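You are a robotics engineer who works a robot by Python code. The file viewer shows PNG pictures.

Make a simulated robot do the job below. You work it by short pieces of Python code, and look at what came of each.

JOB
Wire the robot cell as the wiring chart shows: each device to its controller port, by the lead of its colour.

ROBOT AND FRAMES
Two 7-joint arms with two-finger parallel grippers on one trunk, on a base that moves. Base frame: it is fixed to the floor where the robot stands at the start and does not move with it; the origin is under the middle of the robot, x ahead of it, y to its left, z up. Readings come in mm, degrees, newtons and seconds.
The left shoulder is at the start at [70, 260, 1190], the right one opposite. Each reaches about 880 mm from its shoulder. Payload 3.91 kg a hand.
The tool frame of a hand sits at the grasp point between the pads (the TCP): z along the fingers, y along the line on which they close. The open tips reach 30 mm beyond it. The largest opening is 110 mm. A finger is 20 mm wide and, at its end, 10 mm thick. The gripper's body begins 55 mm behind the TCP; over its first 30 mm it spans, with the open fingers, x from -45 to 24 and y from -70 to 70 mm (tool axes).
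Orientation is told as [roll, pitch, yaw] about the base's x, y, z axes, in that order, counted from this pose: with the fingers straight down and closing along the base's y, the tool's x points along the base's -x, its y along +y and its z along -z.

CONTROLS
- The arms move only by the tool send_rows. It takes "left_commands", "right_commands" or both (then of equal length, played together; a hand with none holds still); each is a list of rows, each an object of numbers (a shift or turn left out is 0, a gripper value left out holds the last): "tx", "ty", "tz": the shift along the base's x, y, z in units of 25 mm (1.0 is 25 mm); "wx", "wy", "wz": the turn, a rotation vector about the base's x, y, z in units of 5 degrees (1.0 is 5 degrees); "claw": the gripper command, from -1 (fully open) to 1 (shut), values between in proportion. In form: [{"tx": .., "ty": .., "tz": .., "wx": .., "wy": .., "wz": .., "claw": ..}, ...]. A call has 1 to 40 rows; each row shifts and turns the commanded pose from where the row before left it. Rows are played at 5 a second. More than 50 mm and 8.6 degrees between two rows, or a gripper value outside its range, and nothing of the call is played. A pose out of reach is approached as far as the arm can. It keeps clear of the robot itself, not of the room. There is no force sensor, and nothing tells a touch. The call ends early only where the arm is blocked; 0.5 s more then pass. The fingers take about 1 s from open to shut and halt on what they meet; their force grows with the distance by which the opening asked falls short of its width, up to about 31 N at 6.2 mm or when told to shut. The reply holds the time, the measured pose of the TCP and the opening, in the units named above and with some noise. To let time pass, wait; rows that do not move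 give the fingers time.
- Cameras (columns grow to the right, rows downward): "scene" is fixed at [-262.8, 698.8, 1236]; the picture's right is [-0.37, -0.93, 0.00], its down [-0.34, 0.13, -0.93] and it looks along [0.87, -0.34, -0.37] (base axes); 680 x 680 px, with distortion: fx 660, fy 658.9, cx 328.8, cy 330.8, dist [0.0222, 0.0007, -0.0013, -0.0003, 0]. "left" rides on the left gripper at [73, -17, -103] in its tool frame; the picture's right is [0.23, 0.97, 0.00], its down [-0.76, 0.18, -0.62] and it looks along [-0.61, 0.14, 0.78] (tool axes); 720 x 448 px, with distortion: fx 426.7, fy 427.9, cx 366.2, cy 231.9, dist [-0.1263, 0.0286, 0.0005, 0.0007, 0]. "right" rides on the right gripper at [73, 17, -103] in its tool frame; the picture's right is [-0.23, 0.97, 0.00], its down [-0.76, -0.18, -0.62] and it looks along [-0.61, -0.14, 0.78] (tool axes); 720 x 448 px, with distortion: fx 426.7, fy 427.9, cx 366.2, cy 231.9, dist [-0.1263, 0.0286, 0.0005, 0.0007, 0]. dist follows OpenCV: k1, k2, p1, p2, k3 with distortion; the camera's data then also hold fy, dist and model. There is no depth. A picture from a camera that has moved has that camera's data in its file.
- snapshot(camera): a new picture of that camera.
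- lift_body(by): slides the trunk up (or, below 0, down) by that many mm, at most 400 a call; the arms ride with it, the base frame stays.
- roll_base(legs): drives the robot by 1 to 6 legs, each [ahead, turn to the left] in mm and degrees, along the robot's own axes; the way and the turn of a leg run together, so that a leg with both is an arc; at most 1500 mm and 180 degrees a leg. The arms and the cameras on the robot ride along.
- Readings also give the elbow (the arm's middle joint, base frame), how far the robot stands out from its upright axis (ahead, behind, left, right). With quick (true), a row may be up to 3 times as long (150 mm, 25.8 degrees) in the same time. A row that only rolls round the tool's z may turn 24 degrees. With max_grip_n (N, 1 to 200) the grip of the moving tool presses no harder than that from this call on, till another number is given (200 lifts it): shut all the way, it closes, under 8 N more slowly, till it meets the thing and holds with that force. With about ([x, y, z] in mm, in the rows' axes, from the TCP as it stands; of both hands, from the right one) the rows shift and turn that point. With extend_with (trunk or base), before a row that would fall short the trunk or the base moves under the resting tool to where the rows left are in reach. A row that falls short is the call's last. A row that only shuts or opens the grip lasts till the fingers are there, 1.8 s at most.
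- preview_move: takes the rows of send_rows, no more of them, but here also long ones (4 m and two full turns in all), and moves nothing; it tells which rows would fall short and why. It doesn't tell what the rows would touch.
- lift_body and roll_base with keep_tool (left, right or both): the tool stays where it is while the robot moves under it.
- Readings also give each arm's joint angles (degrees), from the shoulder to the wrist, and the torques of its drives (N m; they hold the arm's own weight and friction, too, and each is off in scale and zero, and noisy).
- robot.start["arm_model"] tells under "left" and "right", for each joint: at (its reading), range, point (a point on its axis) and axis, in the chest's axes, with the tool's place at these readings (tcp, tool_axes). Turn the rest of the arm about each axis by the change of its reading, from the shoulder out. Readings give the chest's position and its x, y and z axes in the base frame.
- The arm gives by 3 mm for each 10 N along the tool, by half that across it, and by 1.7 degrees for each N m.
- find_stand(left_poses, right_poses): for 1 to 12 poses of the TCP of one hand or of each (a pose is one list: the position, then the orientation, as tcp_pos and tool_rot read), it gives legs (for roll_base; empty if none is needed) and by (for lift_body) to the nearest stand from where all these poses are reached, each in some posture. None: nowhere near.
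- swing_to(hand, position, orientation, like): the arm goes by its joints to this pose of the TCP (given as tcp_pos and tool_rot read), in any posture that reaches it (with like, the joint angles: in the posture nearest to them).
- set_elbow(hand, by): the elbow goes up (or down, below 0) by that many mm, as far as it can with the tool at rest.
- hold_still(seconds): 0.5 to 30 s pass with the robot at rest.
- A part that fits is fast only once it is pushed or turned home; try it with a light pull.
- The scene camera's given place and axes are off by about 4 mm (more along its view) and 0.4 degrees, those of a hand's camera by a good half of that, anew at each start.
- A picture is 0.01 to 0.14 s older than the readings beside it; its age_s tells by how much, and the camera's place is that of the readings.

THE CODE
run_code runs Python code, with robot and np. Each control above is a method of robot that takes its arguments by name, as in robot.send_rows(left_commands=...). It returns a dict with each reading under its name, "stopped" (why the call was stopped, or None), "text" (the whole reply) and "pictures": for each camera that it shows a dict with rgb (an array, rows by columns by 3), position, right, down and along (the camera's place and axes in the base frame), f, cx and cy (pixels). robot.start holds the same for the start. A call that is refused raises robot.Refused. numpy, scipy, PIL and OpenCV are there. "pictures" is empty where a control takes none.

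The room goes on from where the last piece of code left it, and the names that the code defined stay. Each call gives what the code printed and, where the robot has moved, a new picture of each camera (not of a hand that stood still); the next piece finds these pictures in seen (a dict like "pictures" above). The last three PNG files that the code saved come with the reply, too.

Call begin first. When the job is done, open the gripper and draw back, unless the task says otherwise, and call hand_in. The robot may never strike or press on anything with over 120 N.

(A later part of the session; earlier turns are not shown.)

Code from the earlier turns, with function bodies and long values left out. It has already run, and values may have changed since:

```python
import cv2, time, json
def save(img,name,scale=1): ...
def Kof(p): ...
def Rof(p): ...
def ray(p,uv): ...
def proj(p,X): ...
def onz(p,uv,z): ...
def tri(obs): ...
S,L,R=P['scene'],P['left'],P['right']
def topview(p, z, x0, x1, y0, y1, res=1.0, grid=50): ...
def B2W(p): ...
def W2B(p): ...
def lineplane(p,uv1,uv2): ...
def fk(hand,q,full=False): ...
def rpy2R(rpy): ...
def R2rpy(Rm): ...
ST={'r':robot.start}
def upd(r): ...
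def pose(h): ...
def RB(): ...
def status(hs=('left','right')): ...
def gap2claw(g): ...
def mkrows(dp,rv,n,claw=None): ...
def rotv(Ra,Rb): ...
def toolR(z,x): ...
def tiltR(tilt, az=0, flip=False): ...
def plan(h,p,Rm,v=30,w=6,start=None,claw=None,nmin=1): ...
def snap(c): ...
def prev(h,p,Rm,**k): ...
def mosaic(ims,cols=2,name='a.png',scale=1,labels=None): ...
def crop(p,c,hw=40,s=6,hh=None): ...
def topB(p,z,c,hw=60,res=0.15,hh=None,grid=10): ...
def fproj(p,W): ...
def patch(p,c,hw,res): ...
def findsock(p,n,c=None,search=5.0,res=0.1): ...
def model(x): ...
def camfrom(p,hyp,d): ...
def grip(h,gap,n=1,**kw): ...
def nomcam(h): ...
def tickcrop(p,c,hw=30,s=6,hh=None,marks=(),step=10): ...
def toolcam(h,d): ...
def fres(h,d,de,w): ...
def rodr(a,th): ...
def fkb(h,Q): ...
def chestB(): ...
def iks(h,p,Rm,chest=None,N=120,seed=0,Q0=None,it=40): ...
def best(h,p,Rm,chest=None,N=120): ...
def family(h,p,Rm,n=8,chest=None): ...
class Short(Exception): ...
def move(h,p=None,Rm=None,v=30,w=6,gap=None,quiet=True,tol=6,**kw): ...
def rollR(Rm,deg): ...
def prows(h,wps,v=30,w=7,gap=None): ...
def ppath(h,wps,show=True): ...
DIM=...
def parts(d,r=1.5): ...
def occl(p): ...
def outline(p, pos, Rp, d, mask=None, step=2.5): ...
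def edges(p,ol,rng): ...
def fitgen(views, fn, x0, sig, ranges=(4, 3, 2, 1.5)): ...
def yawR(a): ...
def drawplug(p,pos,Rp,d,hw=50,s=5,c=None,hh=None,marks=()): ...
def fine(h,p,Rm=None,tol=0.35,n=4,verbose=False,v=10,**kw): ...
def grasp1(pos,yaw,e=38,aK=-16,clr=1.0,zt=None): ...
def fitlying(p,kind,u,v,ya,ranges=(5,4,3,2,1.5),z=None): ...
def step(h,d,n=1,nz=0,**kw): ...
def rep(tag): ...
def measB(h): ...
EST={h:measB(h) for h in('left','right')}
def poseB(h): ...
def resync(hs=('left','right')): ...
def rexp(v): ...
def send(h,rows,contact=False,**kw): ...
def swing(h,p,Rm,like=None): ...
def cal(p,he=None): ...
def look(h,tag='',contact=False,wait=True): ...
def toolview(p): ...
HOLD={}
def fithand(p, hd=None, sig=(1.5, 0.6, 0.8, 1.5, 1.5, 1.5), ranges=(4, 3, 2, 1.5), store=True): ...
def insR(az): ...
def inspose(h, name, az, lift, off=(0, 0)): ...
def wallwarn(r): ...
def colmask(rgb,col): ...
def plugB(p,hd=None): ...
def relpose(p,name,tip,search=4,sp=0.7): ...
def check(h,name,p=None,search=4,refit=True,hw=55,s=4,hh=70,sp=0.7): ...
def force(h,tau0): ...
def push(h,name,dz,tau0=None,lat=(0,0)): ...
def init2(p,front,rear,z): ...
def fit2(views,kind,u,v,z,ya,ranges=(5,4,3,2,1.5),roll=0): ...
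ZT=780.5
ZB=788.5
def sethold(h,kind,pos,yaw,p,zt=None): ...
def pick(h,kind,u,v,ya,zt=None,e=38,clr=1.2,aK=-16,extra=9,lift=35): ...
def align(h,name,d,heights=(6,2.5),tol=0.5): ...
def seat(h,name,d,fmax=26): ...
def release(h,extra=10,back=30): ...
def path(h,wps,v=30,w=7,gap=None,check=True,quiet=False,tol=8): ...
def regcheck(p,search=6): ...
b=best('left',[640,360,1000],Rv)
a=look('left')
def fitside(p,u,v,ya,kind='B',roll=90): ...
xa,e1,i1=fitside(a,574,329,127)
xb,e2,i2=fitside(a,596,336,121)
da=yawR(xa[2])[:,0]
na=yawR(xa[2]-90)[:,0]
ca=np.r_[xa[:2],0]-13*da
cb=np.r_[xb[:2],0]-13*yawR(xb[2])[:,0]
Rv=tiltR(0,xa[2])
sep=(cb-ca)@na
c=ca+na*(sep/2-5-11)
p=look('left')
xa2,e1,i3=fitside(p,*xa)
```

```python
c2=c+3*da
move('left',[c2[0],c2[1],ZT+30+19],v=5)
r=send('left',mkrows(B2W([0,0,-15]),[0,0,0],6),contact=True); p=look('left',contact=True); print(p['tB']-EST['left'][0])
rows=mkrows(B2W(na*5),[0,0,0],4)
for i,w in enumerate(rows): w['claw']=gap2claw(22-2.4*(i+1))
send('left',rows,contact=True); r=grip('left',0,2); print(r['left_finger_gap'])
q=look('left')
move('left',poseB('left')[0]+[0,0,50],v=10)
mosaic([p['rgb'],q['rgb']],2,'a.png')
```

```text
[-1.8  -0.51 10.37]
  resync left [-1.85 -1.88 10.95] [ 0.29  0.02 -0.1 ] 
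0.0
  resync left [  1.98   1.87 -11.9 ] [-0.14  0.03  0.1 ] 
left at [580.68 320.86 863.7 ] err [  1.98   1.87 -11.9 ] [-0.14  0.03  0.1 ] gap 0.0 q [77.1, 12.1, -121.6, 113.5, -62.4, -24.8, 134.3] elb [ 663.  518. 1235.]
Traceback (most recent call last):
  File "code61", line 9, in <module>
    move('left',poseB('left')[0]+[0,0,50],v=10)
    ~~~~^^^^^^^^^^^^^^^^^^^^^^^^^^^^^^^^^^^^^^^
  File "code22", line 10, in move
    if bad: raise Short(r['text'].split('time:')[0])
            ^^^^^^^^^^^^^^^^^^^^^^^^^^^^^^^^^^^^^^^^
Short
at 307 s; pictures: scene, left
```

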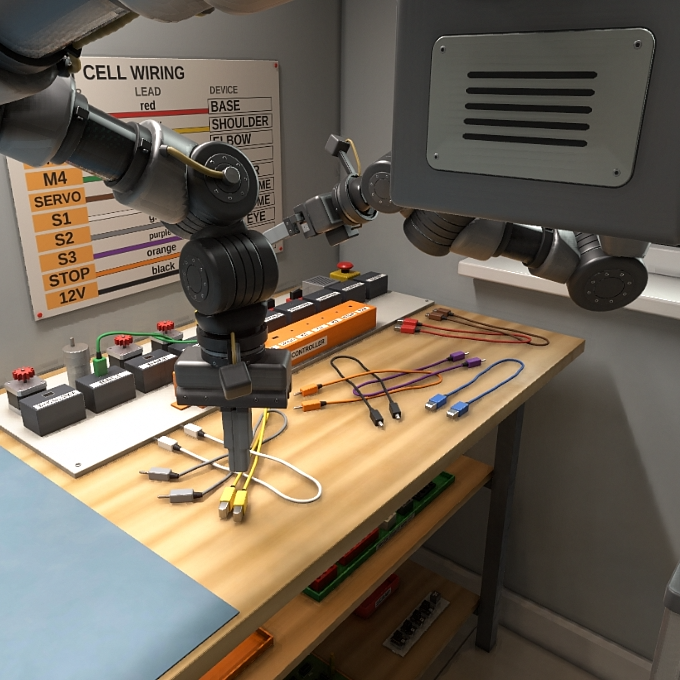

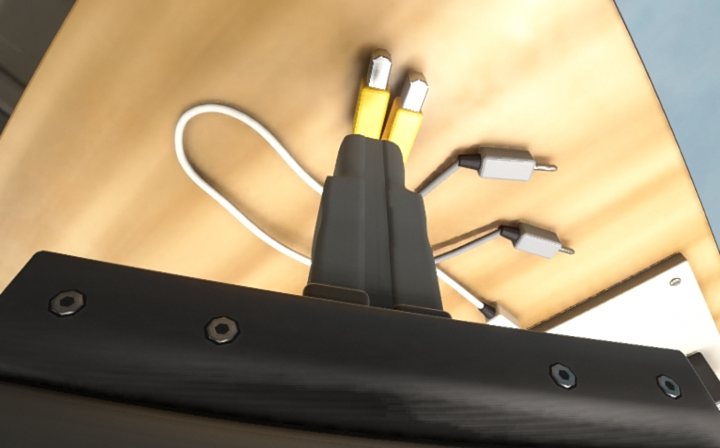

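```python
resync(['left'])
move('left',[585,322,850],gap=50,v=10)
p=look('left'); xa,e1,i1=fitside(p,573,332,126); print(xa,e1); save(i1,'a.png')
da=yawR(xa[2])[:,0]; na=yawR(xa[2]-90)[:,0]; ca=np.r_[xa[:2],0]-11*da
c=ca-7*na
move('left',[c[0],c[1],832],gap=0,v=8); grip('left',0,2)
send('left',mkrows(B2W([0,0,-7.5]),[0,0,0],4),contact=True); print(measB('left')[0]-EST['left'][0])
send('left',mkrows(B2W(-20*na),[0,0,0],8),contact=True); print(measB('left')[0]-EST['left'][0])
send('left',mkrows(B2W([0,0,30]),[0,0,0],4))
grip('left',50,2); p=look('left')
```

```text
[573.48 332.32 126.87] 0.47006549293576066
[0.6  0.07 1.13]
[ 1.2  -0.93  0.43]
at 316 s; pictures: scene, left, a.png
```

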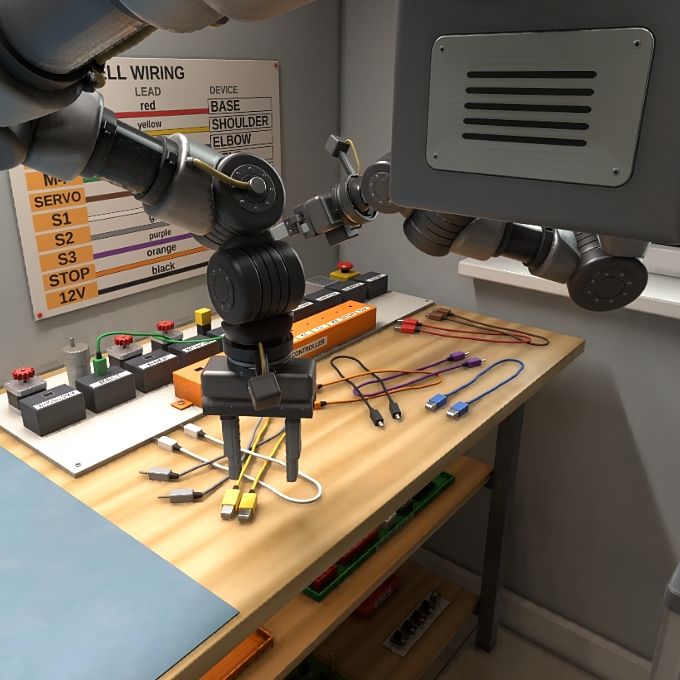

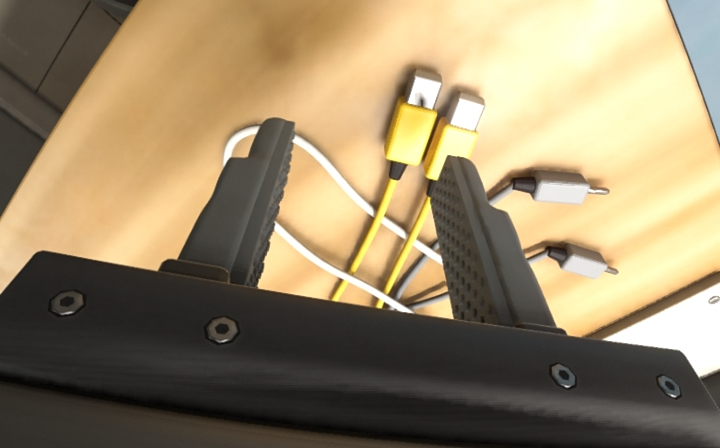

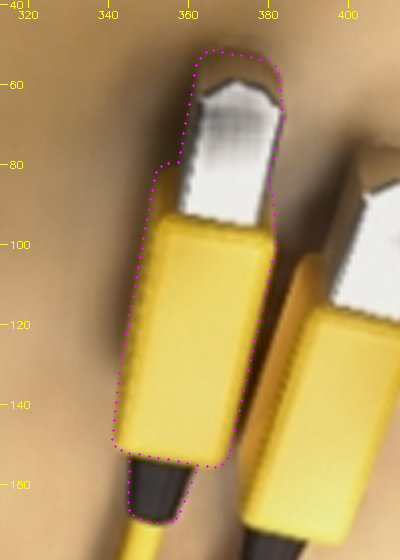

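```python
u,v,ya=init2(p,(417,106),(404,164),792.5); xa,e1,i1=fitlying(p,'B',u,v,ya); print((u,v,ya),xa,e1); save(i1,'a.png')
def dragtop(h,c,d,ztop,press=2.2):
    move(h,[c[0],c[1],ztop+30+5],gap=0,v=8); grip(h,0,2)
    send(h,mkrows(B2W([0,0,-5-press]),[0,0,0],4),contact=True); print(measB(h)[0]-EST[h][0])
    send(h,mkrows(B2W(d),[0,0,0],int(np.linalg.norm(d)/3)+1),contact=True); print(measB(h)[0]-EST[h][0])
    send(h,mkrows(B2W([0,0,30]),[0,0,0],4))
da=yawR(xa[2])[:,0]; na=yawR(xa[2]-90)[:,0]; ca=np.r_[xa[:2],0]-13*da
dragtop('left',ca-5*na,-22*na,792.5)
grip('left',50,2); p=look('left')
```

```text
(np.float64(566.350774068221), np.float64(327.5368787472699), np.float64(129.65775035638933)) [567.66 327.52 125.01] 0.42713411519324357
[-0.36 -1.53  1.36]
[ 0.11 -2.06  2.56]
at 324 s; pictures: scene, left, a.png
```

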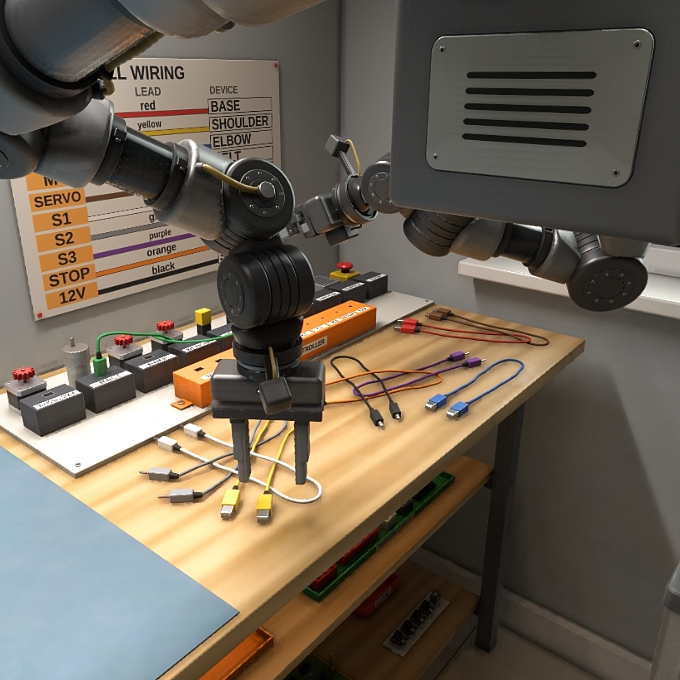

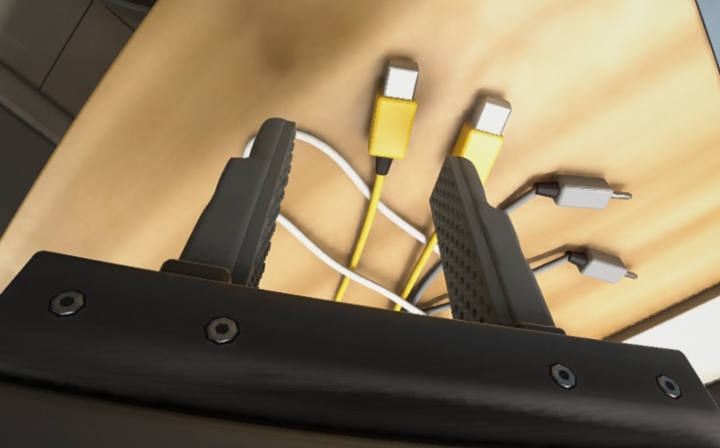

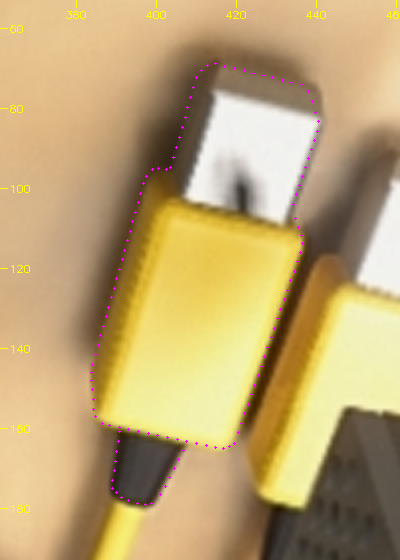

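```python
def pickv(h,kind,u,v,ya,flip=False,tilt=0,extra=12,zt=None,along=-13,lift=50):
    # top-down grasp; camera on the tip side unless flip
    zt=zt or ZT; x=np.array([u,v,ya],float)
    def gp(x):
        Rm=tiltR(tilt,x[2],flip); c=np.r_[x[:2],0]+along*yawR(x[2])[:,0]; c[2]=zt+2+10*abs(np.sin(np.radians(tilt))); return c-30*Rm[:,2],Rm
    G,Rm=gp(x); move(h,G+[0,0,20],Rm,gap=DIM[kind]['W']+extra,v=12)
    p=look(h); x2,er,im=fitlying(p,kind,*x,z=zt+DIM[kind]['H']/2); print('  lying',x2,round(er,2))
    if np.linalg.norm(x2[:2]-x[:2])>5 or abs(x2[2]-x[2])>10: save(im,'a.png',1.5); raise Short('plug not where expected')
    x=x2; G,Rm=gp(x); move(h,G+[0,0,13],Rm,v=5); move(h,G+[0,0,7],Rm,v=4,tol=3); move(h,G,Rm,v=4,tol=3)
    p=look(h); sethold(h,kind,x[:2],x[2],p,zt); grip(h,DIM[kind]['W']+1); r=grip(h,0,2); print('  gap',r[h+'_finger_gap'])
    if abs(r[h+'_finger_gap']-DIM[kind]['W']+1.2)>2: raise Short('bad grip')
    move(h,poseB(h)[0]+[0,0,lift],v=10); return im
u,v,ya=init2(p,(397,99),(386,156),792.5); xa,e1,i1=fitlying(p,'B',u,v,ya); print((u,v,ya),xa,e1)
im=pickv('left','B',*xa)
path('left',[([620,300,900],tiltR(5,60)),([670,270,960],tiltR(25,0))],v=15)
path('right',[([760,-10,960],tiltR(68,65))])
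o=look('right'); save(o['rgb'],'a.png',1.5)
```

```text
(np.float64(550.6478549933297), np.float64(316.6927374307905), np.float64(129.75111965640255)) [551.16 316.85 128.84] 0.6546628900339925
  lying [551.29 316.84 128.74] 0.57
  gap 14.7
left at [670. 270. 960.] gap 14.7 q [95, -4, -128, 117, -66, -34, 31] elb [ 675.  412. 1350.] right ext -252 
right at [760. -11. 958.] gap 110.0 q [26, 46, -39, 94, -39, 12, -141] elb [ 431. -314. 1098.] right ext -395
at 339 s; pictures: scene, right, left, a.png
```

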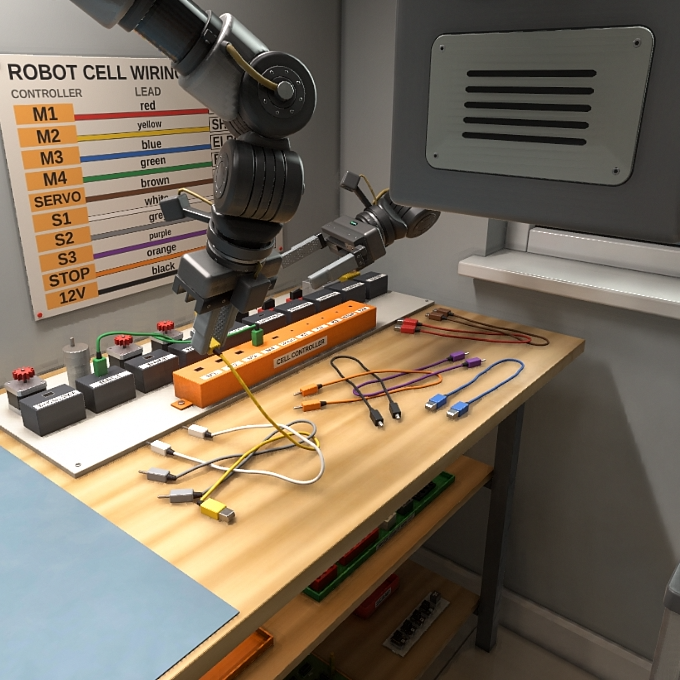

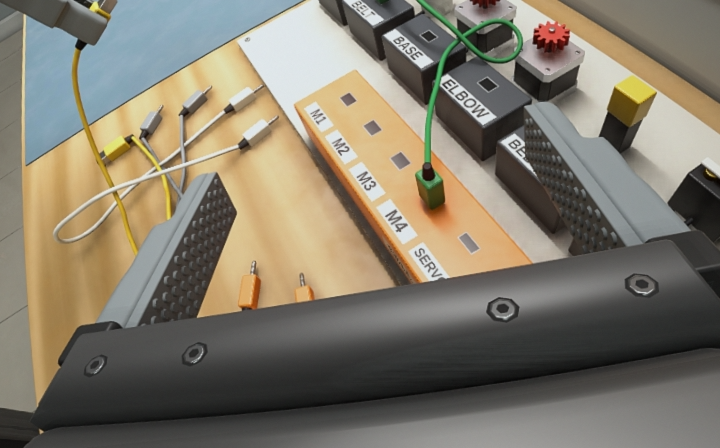

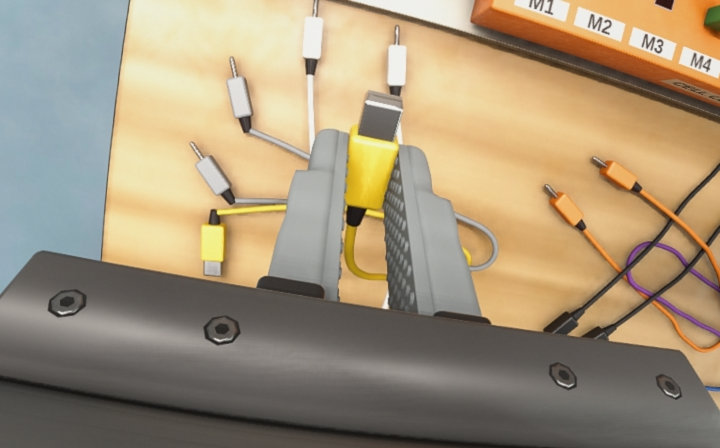

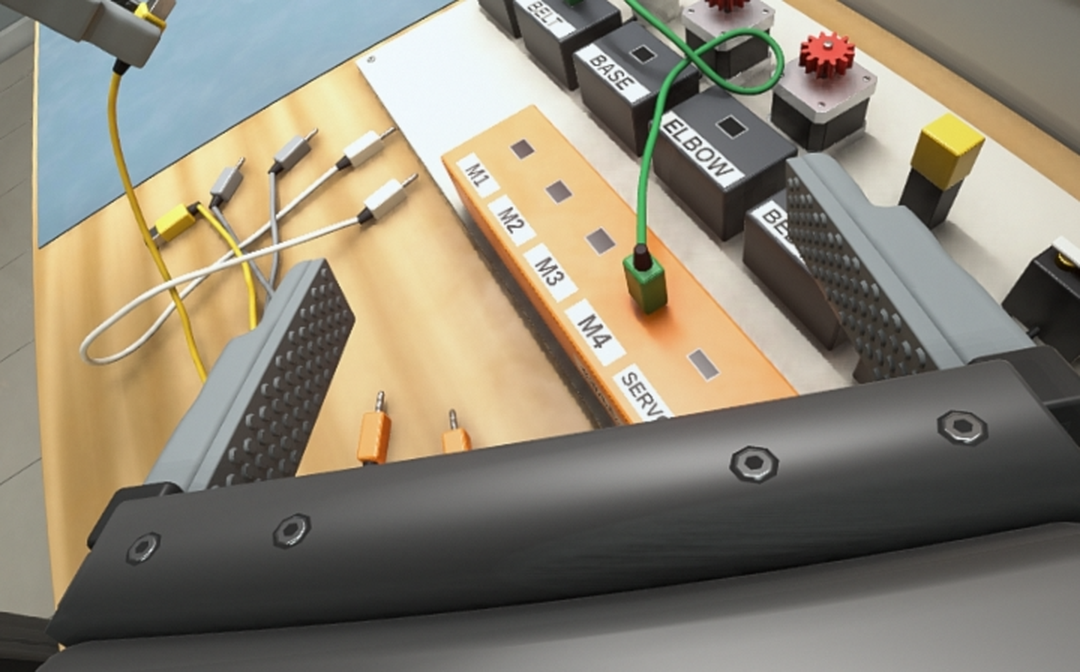

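```python
def sc(x0=100,x1=460,y0=300,y1=560,f=1.8): return cv2.resize(snap('scene')['rgb'][y0:y1,x0:x1],None,fx=f,fy=f,interpolation=cv2.INTER_CUBIC)
ims=[]
for q,t in (([690,250,1050],35),([710,240,1130],45),([730,240,1210],55),([750,240,1290],65)):
    path('left',[(q,tiltR(t,0))],v=12); ims.append(sc())
mosaic(ims,2,'a.png')
```

```text
left at [ 690.  250. 1050.] gap 14.7 q [107, -10, -125, 123, -73, -31, 44] elb [ 657.  373. 1434.] right ext -394 
left at [ 710.  240. 1130.] gap 14.7 q [120, -14, -123, 127, -75, -28, 51] elb [ 620.  350. 1500.] right ext -395 
left at [ 730.  240. 1210.] gap 14.7 q [132, -15, -123, 129, -75, -27, 54] elb [ 575.  343. 1563.] right ext -395 
left at [ 750.  240. 1290.] gap 14.7 q [142, -14, -124, 128, -73, -28, 52] elb [ 532.  347. 1609.] right ext -395
at 347 s; pictures: scene, left, a.png
```

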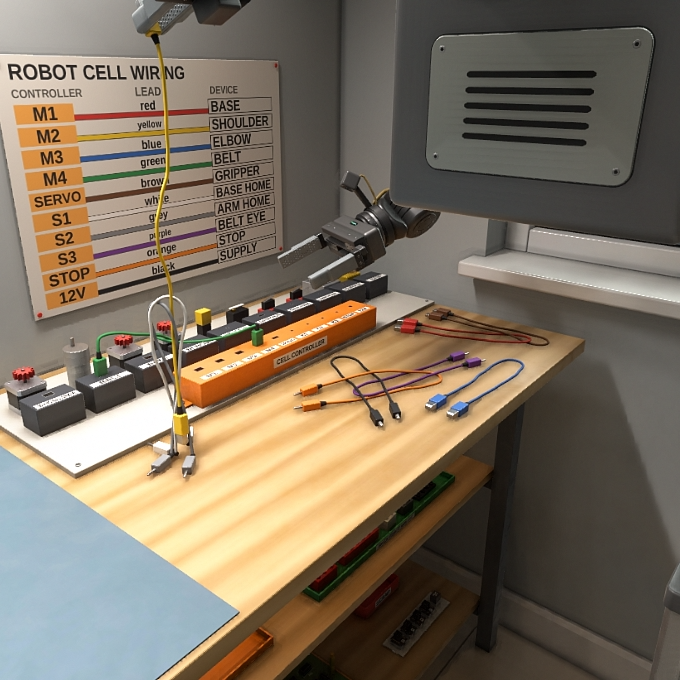

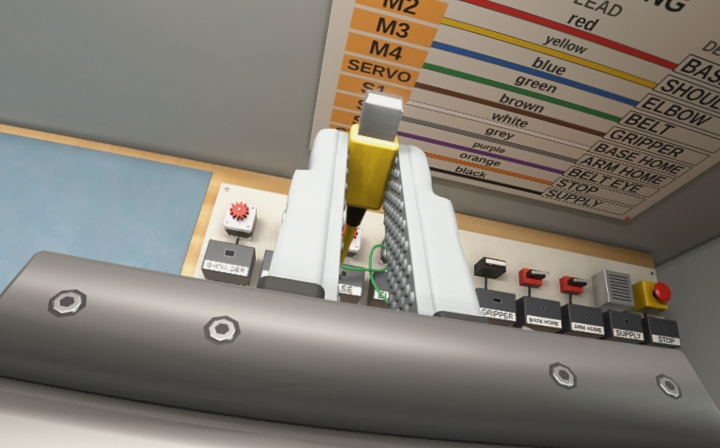

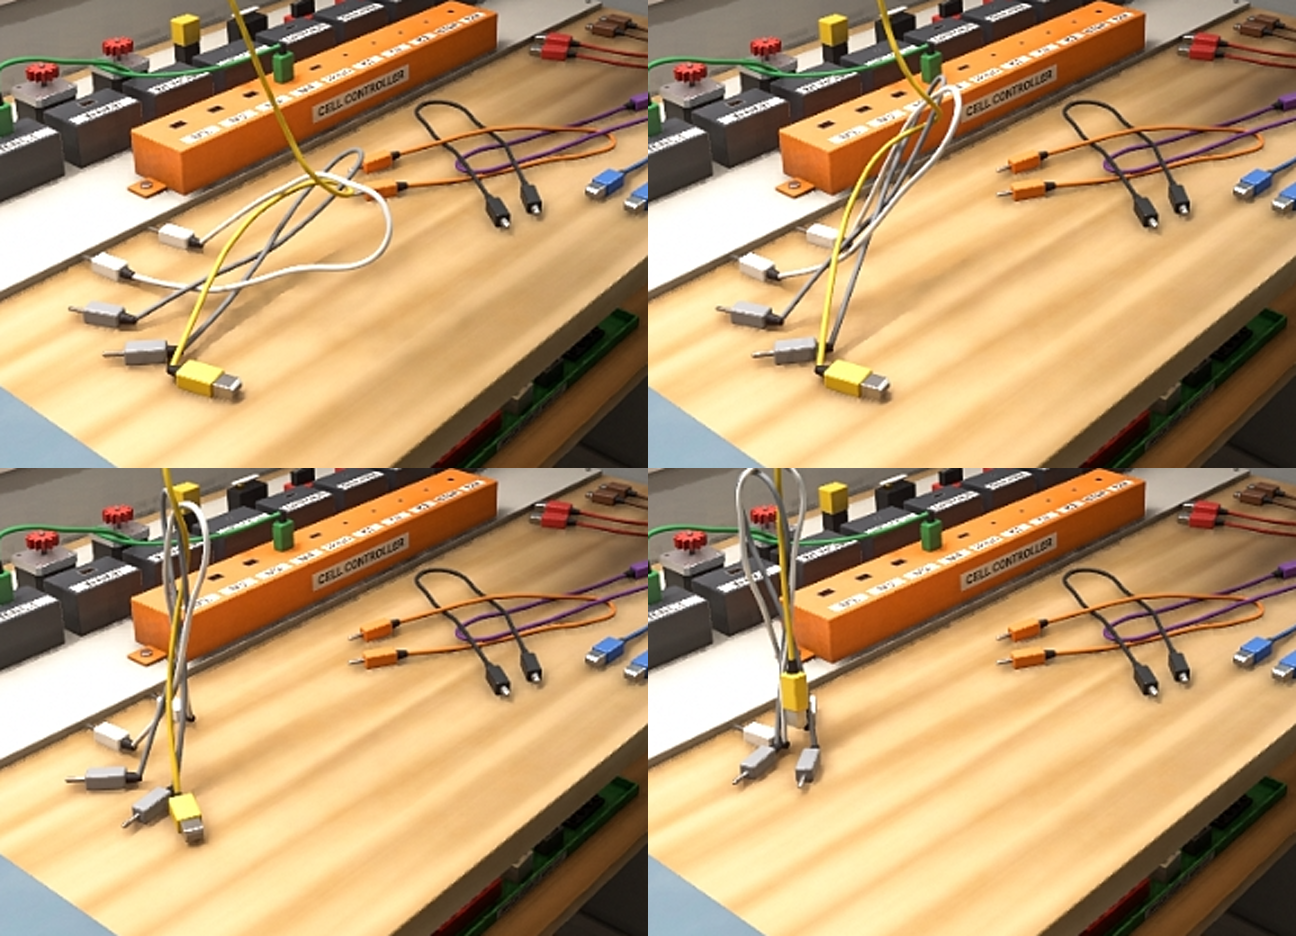

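```python
ims=[]
for q,t,az in (([690,170,1290],55,-25),([640,120,1290],50,-45),([640,110,1350],55,-45)):
    path('left',[(q,tiltR(t,az))],v=10); ims.append(sc(100,460,240,560,1.6))
mosaic(ims,2,'a.png')
```

```text
left at [ 690.  170. 1290.] gap 14.7 q [140, -4, -111, 131, -59, -28, 23] elb [ 547.  413. 1620.] right ext -394 
left at [ 640.  120. 1290.] gap 14.7 q [136, 1, -104, 131, -49, -24, 0] elb [ 565.  437. 1605.] right ext -395 
left at [ 640.  110. 1350.] gap 14.7 q [141, 3, -99, 128, -50, -20, -1] elb [ 544.  458. 1625.] right ext -395
at 355 s; pictures: scene, left, a.png
```

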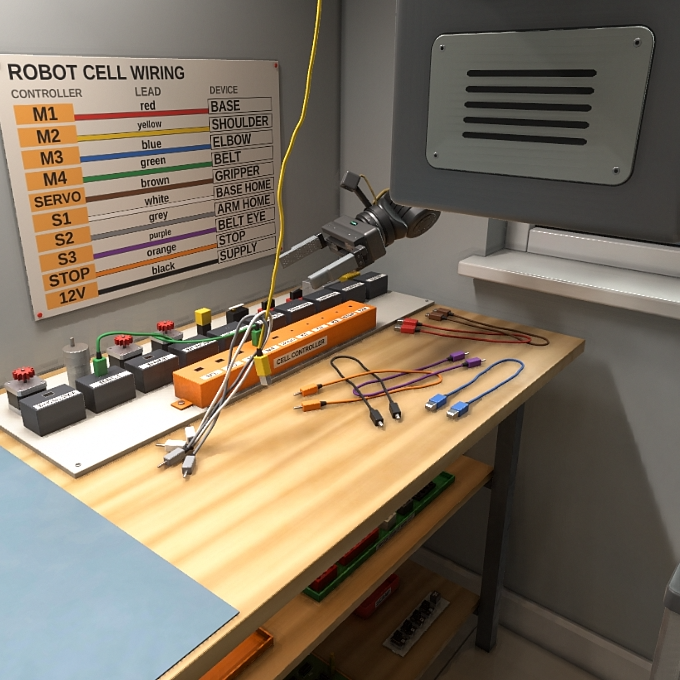

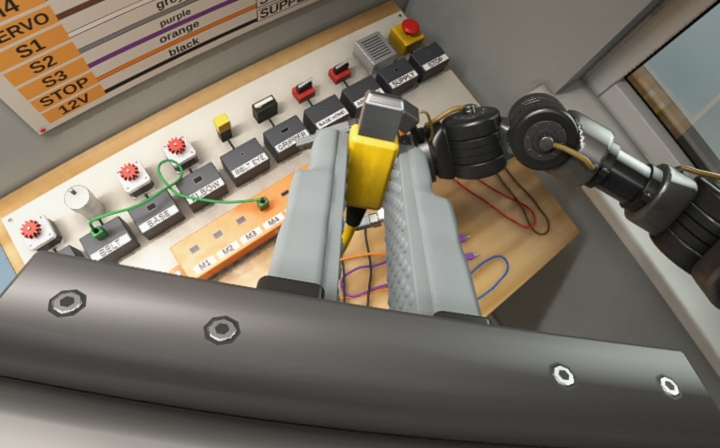

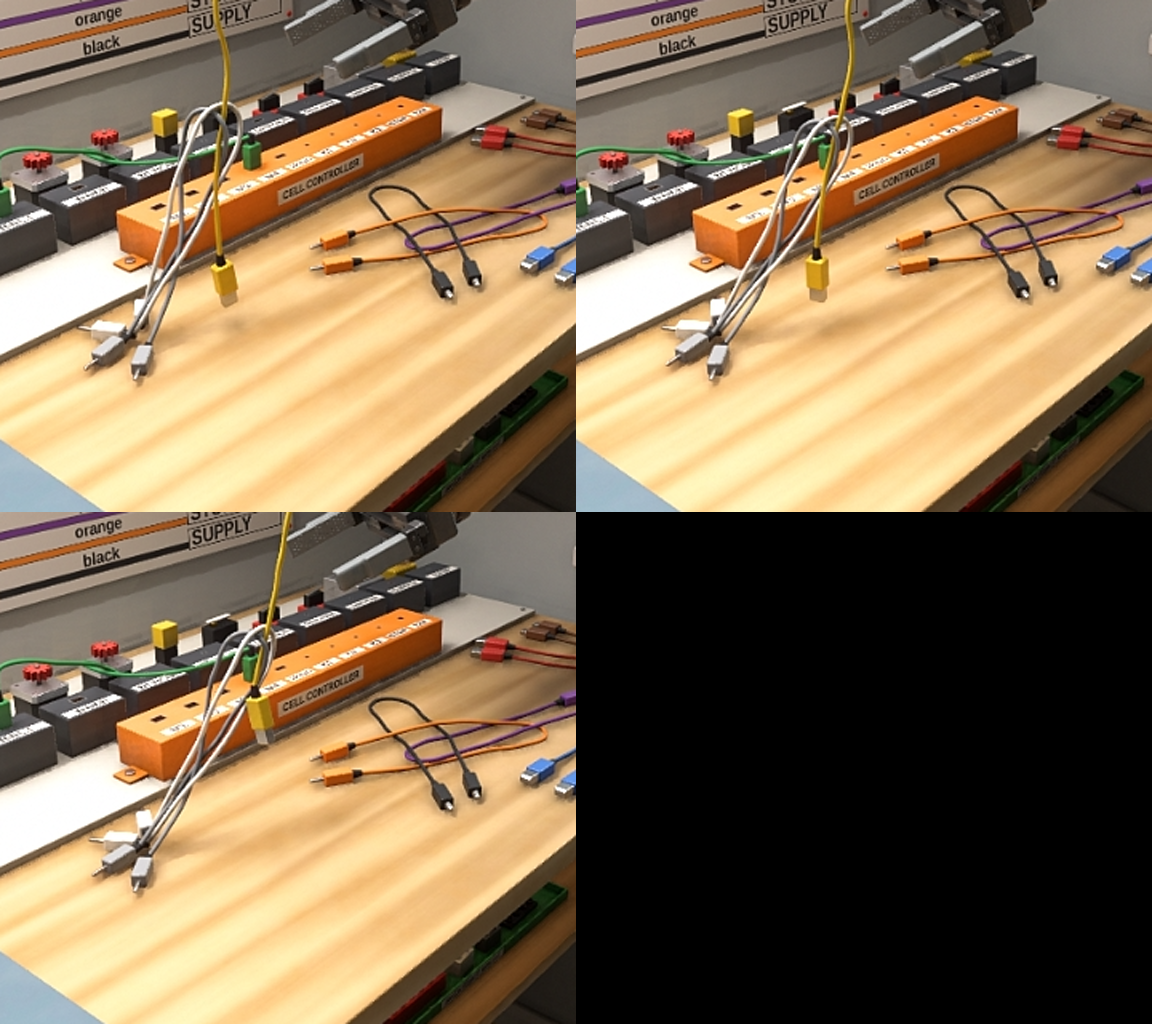

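```python
ims=[]
for q,t,az in (([630,100,1400],60,-48),([630,100,1450],65,-48)):
    path('left',[(q,tiltR(t,az))],v=8); upd(robot.hold_still(seconds=1)); ims.append(sc(100,460,240,560,1.6))
mosaic(ims,2,'a.png')
```

```text
left at [ 630.  100. 1400.] gap 14.7 q [144, 6, -96, 127, -48, -19, -4] elb [ 526.  475. 1642.] right ext -395 
left at [ 630.  100. 1450.] gap 14.7 q [147, 9, -94, 125, -48, -17, -5] elb [ 509.  495. 1651.] right ext -395
at 361 s; pictures: scene, left, a.png
```

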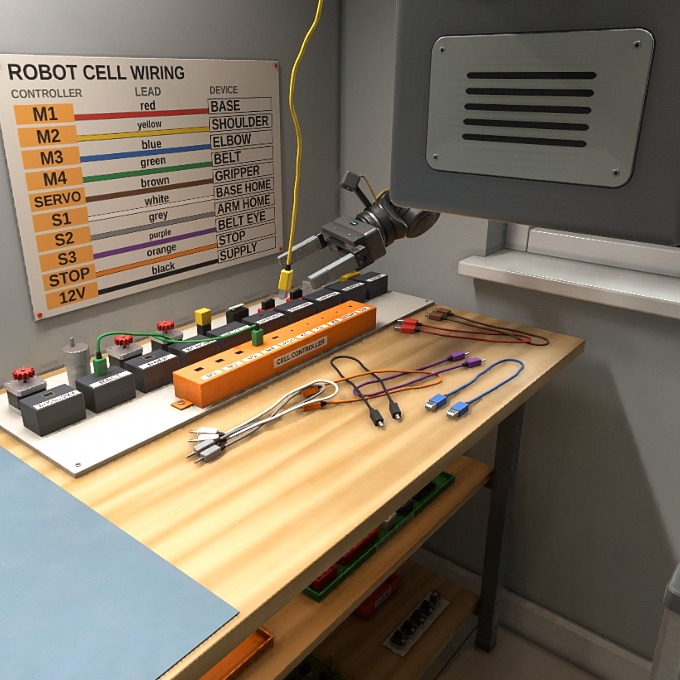

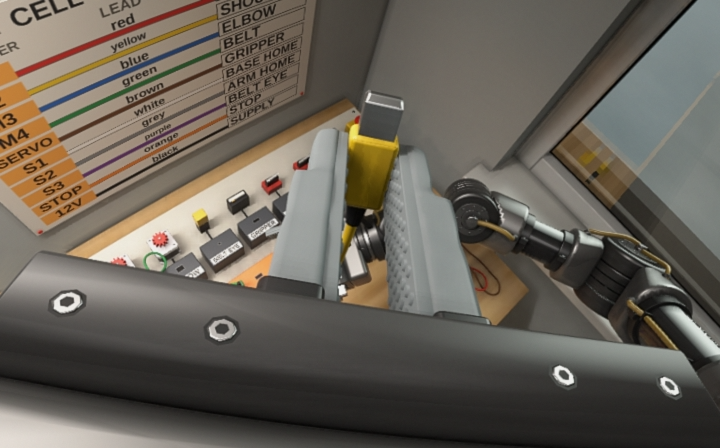

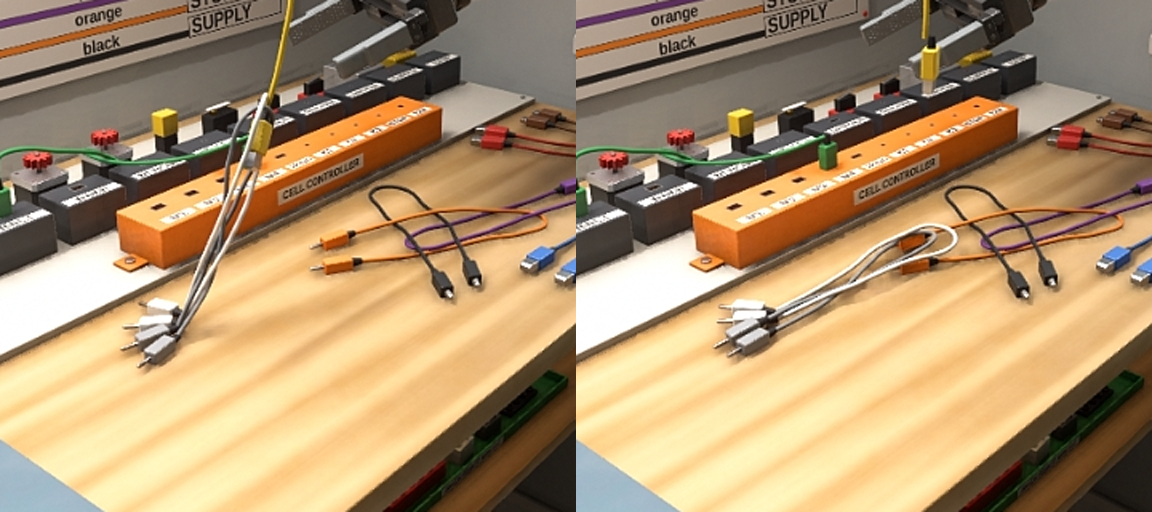

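```python
def hangpt(h):
    p,Rm=poseB(h); hd=HOLD[h]; return p+Rm@(hd['p']-36*hd['R'][:,0])
def tipbelow(cam,uv,H):
    d=W2B(ray(cam,uv)); o=W2B(cam['position']); t=(H[:2]-o[:2])@d[:2]/(d[:2]@d[:2]); return o+t*d
H=hangpt('left'); T=tipbelow(S,(284,301),H); print(H,T,H[2]-T[2])
path('right',[([740,70,950],tiltR(76,52))])
Rl=tiltR(60,0); off=Rl@(HOLD['left']['p']-36*HOLD['left']['R'][:,0]); print(off)
path('left',[([680,250,1400],tiltR(62,-20)),(np.array([835,305,788.5+(H[2]-T[2])+35])-off,Rl)],v=10)
upd(robot.hold_still(seconds=4)); o=look('right')
save(o['rgb'][0:250,200:520],'a.png',3)
```

```text
[ 638.96   89.79 1418.02] [683.   131.   953.14] 464.8841824042729
right at [740.  69. 950.] gap 110.0 q [12, 36, -36, 104, -22, -4, -145] elb [ 382. -260. 1029.] right ext -342 
[ 10.61   0.   -33.09]
left at [ 824.  305. 1321.] gap 14.7 q [137, 8, -122, 118, -66, -27, 18] elb [ 573.  491. 1597.] right ext -342
at 379 s; pictures: scene, right, left, a.png
```

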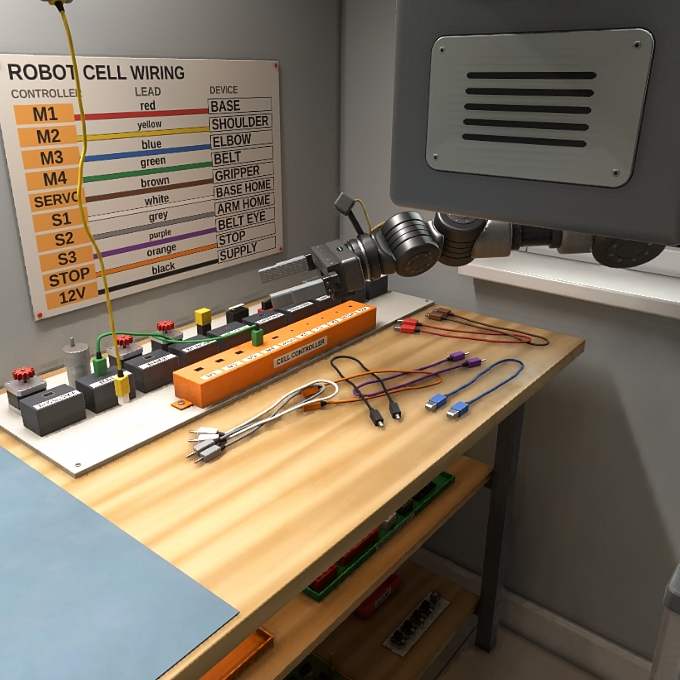

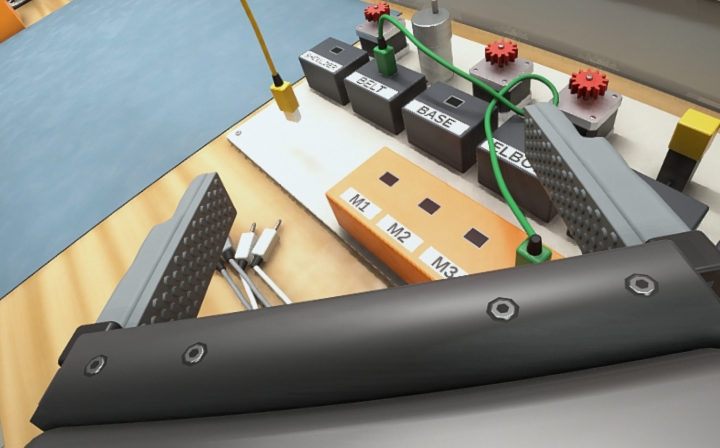

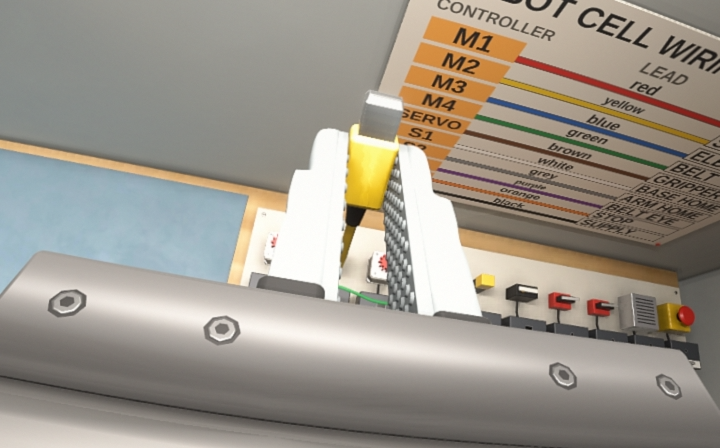

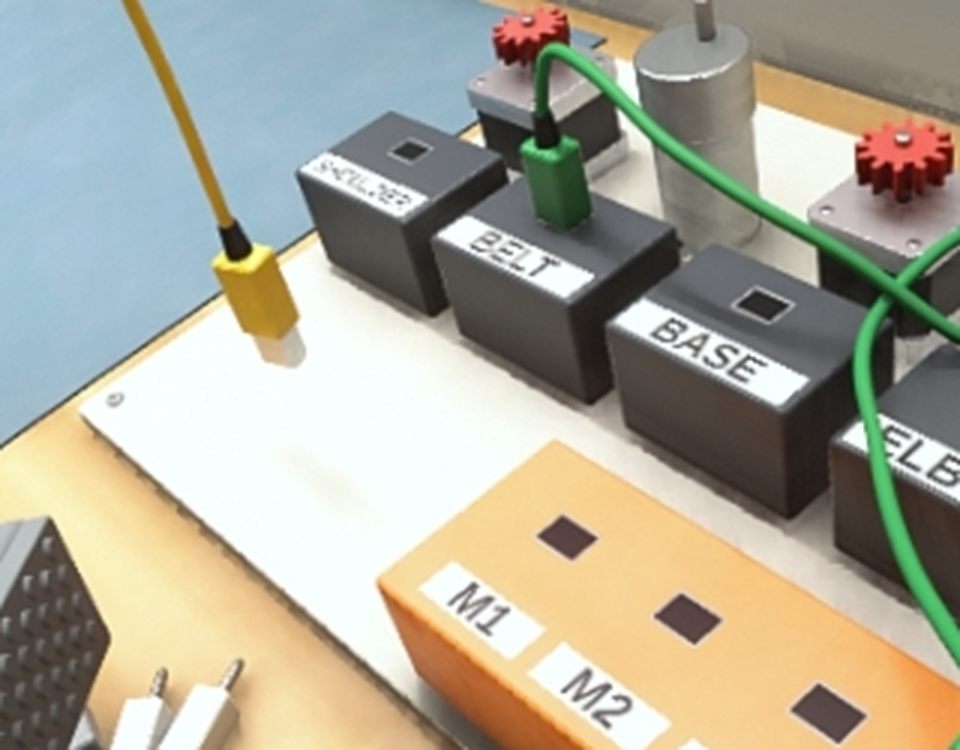

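```python
T,e=tri([(S,(124,405)),(o,(295,120))]); T=W2B(T); print(T,e)
def laydown(h,T,tgt,zt,back=(-1,0),Rs=(None,None,None)):
    b=np.r_[back,0.]; p0=poseB(h)[0]+np.r_[np.array(tgt)-T[:2],0]; z0=p0[2]-(T[2]-zt)
    path(h,[(np.r_[p0[:2],z0+12],None)],v=6,quiet=True); upd(robot.hold_still(seconds=2))
    at=lambda s,dz:np.r_[p0[:2],z0+dz]+s*b
    path(h,[(at(0,-1),None,4),(at(25,-5),None,6),(at(75,-20),Rs[0],10),(at(125,-65),Rs[1],12),(at(150,-125),Rs[2],15)])
laydown('left',T,(842,295),ZB,Rs=(None,tiltR(52,0),tiltR(45,0)))
ims=[sc(0,360,300,560)]
path('left',[([660,340,1050],tiltR(25,0)),([670,375,900],tiltR(5,0))],v=15); ims.append(sc(0,360,300,560))
mosaic(ims,2,'a.png'); print(HOLD['left'])
```

```text
[818.61 301.33 822.92] [array([0., 0.]), array([ 0., -0.])]
left at [ 697.  299. 1162.] gap 14.7 q [128, -8, -127, 138, -69, -30, 54] elb [ 600.  387. 1550.] right ext -342 
left at [670. 375. 900.] gap 14.7 q [86, 21, -125, 110, -56, -20, -3] elb [ 661.  575. 1295.] right ext -341 
{'kind': 'B', 'p': array([12.65,  0.  , 25.63]), 'R': array([[ 1.,  0., -0.],
       [ 0., -1., -0.],
       [-0.,  0., -1.]])}
at 396 s; pictures: scene, left, a.png
```

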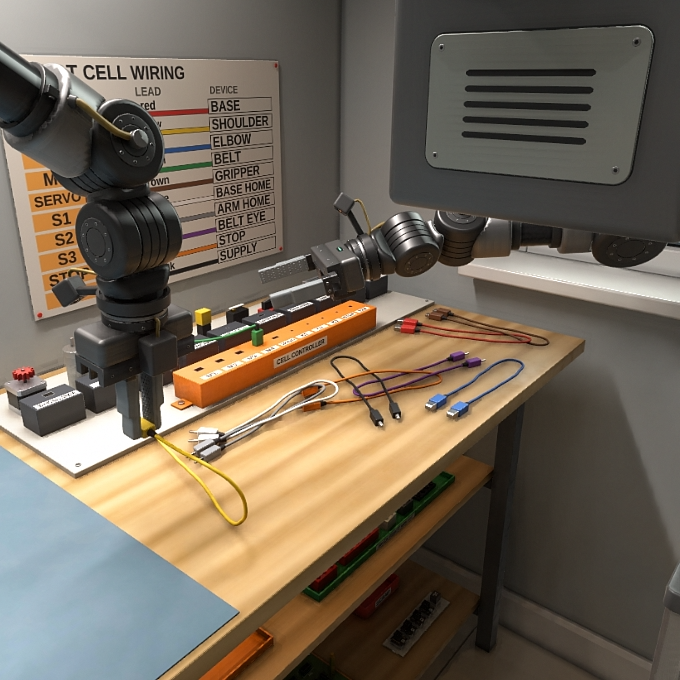

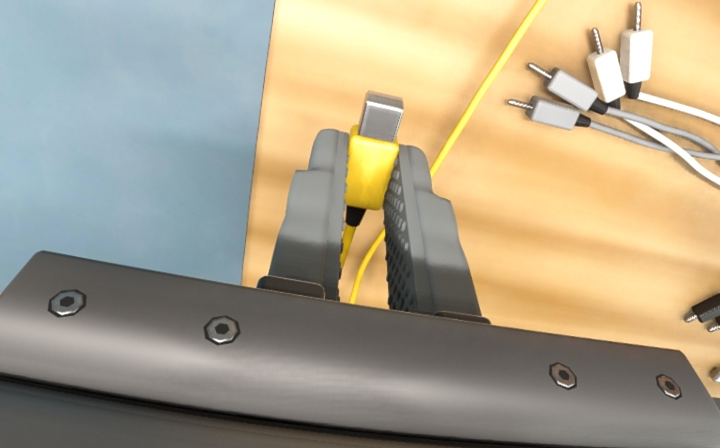

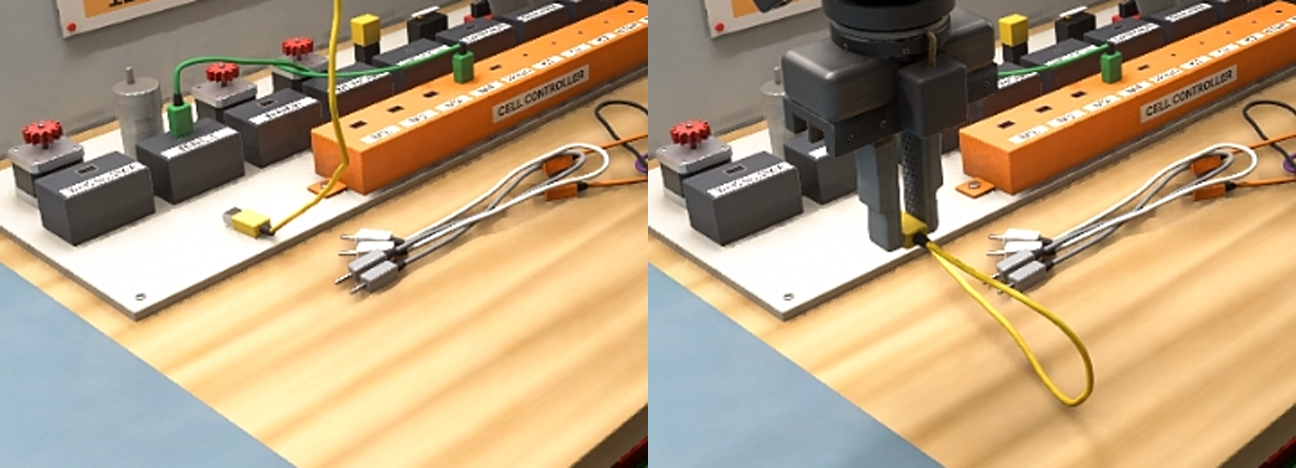

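```python
def putdown(h,uv,yaw,zt=None,extra=12,up=45):
    hd=HOLD[h]; Rp=yawR(yaw); Rm=Rp@hd['R'].T
    if Rm[2,2]>0: Rm=Rp@rexp([180,0,0])@hd['R'].T
    G=np.array([uv[0],uv[1],(zt or ZT)+DIM[hd['kind']]['H']/2+0.5])-Rm@hd['p']
    path(h,[(G+[0,0,25],Rm)],v=15,quiet=True); move(h,G,Rm,v=5)
    grip(h,DIM[hd['kind']]['W']+extra,2); move(h,G+[0,0,up],v=10)
putdown('left',(735,368),0)
G,RG=grasp1([735,368],0)
path('left',[(G+[0,0,70],RG)])
p=look('left'); x,e,im=fitlying(p,'B',735,368,0); print(x,e)
ims=pick('left','B',*x); mosaic([im]+ims,3,'a.png')
```

```text
left at [702. 368. 878.] gap 27.9 q [71, 18, -128, 111, -53, -84, 0] elb [ 642.  554. 1196.] right ext -342 
[734.03 367.68  -1.83] 0.7978725977123086
  resync left [ 0.55 -0.33  9.45] [-0.06  0.    0.55] 
left at [701.11 368.42 839.5 ] err [ 0.55 -0.33  9.45] [-0.06  0.    0.55] gap 25.1 q [74.3, 7.1, -146.5, 105.5, -40.3, -80.5, 6.1] elb [ 656.  496. 1207.]
Traceback (most recent call last):
  File "code70", line 12, in <module>
    ims=pick('left','B',*x); mosaic([im]+ims,3,'a.png')
  File "code50", line 11, in pick
    move(h,G+[0,0,dz],RG,v=(20,8,4)[k],gap=DIM[kind]['W']+extra)
    ~~~~^^^^^^^^^^^^^^^^^^^^^^^^^^^^^^^^^^^^^^^^^^^^^^^^^^^^^^^^
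  File "code22", line 10, in move
    if bad: raise Short(r['text'].split('time:')[0])
            ^^^^^^^^^^^^^^^^^^^^^^^^^^^^^^^^^^^^^^^^
Short
at 406 s; pictures: scene, left
```

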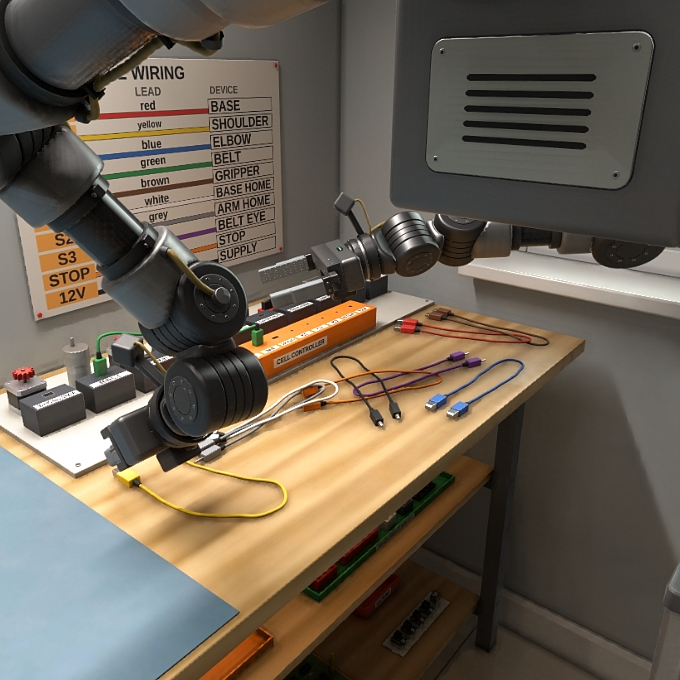

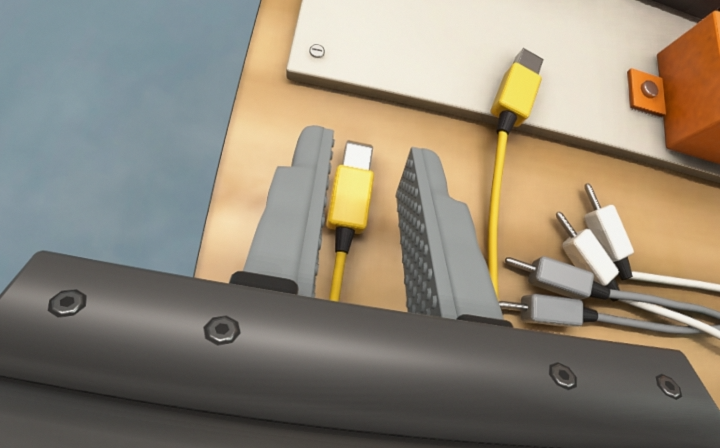

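```python
print(ST['r']['text'][:300]); G,RG=grasp1(x[:2],x[2]); family('left',G,RG,10)
r=upd(robot.hold_still(seconds=1)); print(measB('left')[0]-G, r['left_joint angles'], r['chest position'])
```

```text
time: 405.7
left_tcp_pos: [428.8, 665.9, 839.5]
left_tool_rot: [0.1, 52.0, -151.7]
left_finger_gap: 25.1
left_joint angles: [74.3, 7.1, -146.5, 105.5, -40.3, -80.5, 6.1]
left_joint torques: [17.45, 0.25, 4.36, 2.1, -0.32, -0.54, -0.14]
left_elbow: [326.8, 755.2, 1207.4]
left hand out of reach, appro
   [-12.  -3. -16. 101.  19. -36. 172.] 0 elb [251. 438. 957.]
   [-12.  -3. -16. 101.  19. -36. 172.] 0 elb [251. 437. 957.]
   [  -5.   12.  -38.  100.   33.  -41. -172.] 0 elb [294. 529. 958.]
   [  -5.   12.  -38.  100.   33.  -41. -172.] 0 elb [295. 529. 958.]
   [  -0.   17.  -47.  100.   38.  -43. -166.] 6 elb [319. 558. 964.]
   [-13. -23.   8. 101.   2. -34. 154.] 0 elb [250. 324. 984.]
   [-13. -23.   8. 101.   2. -34. 154.] 0 elb [250. 324. 984.]
   [  23.   29.  -87.   98.   54.  -54. -142.] 30 elb [ 436.  621. 1013.]
   [  37.   29. -111.   97.   59.  -61. -127.] 25 elb [ 502.  621. 1050.]
   [  57.   21. -142.   98.   55.  -73.  -95.] 4 elb [ 591.  582. 1117.]
[ 0.73 -0.2  31.85] [74.3, 7.1, -146.5, 105.5, -40.4, -80.5, 6.1] [95.0, 293.4, 1332.1]
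at 407 s; pictures: scene
```

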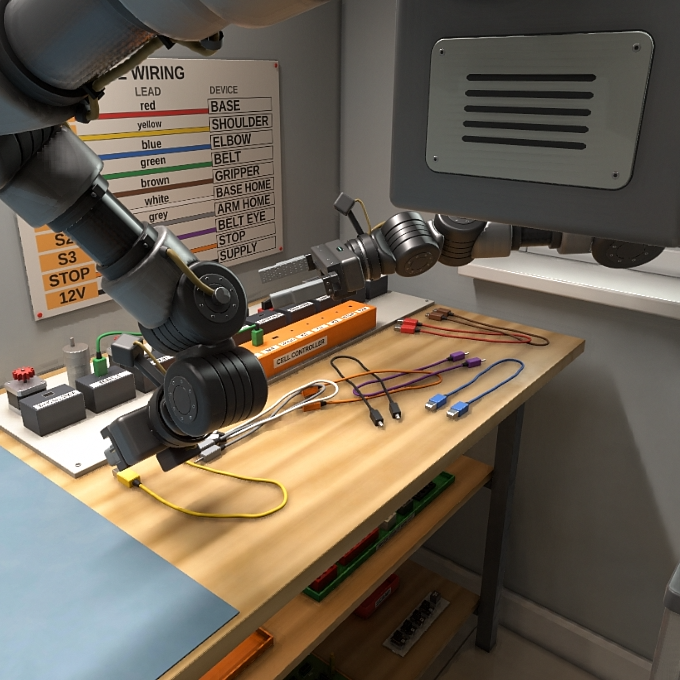

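```python
def elbow(h,z):
    r=upd(robot.set_elbow(hand=h,by=float(z-ST['r'][h+'_elbow'][2])))
    e=measB(h)[0]-EST[h][0]; print('elbow',h,np.round(W2B(r[h+'_elbow'])),np.round(r[h+'_joint angles']).astype(int).tolist(),'drift',e); resync([h]); return r
send('left',mkrows([0,0,30],[0,0,0],2)); print(measB('left')[0]-G)
elbow('left',1030)
ims=pick('left','B',*x); mosaic(ims,3,'a.png'); status(['left'])
```

```text
[-0.3  -1.22 62.95]
elbow left [ 655.  523. 1205.] [74, 12, -136, 110, -55, -83, 10] drift [-0.75 -0.61  0.55]
  resync left [ 1.19 -0.   11.35] [ 0.24 -0.31  0.15] 
left at [701.76 368.74 841.4 ] err [ 1.19 -0.   11.35] [ 0.24 -0.31  0.15] gap 25.1 q [74.6, 5.7, -147.6, 105.1, -43.7, -80.2, 10.5] elb [ 660.  489. 1208.]
Traceback (most recent call last):
  File "code72", line 7, in <module>
    ims=pick('left','B',*x); mosaic(ims,3,'a.png'); status(['left'])
  File "code50", line 11, in pick
    move(h,G+[0,0,dz],RG,v=(20,8,4)[k],gap=DIM[kind]['W']+extra)
    ~~~~^^^^^^^^^^^^^^^^^^^^^^^^^^^^^^^^^^^^^^^^^^^^^^^^^^^^^^^^
  File "code22", line 10, in move
    if bad: raise Short(r['text'].split('time:')[0])
            ^^^^^^^^^^^^^^^^^^^^^^^^^^^^^^^^^^^^^^^^
Short
at 409 s; pictures: scene
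```

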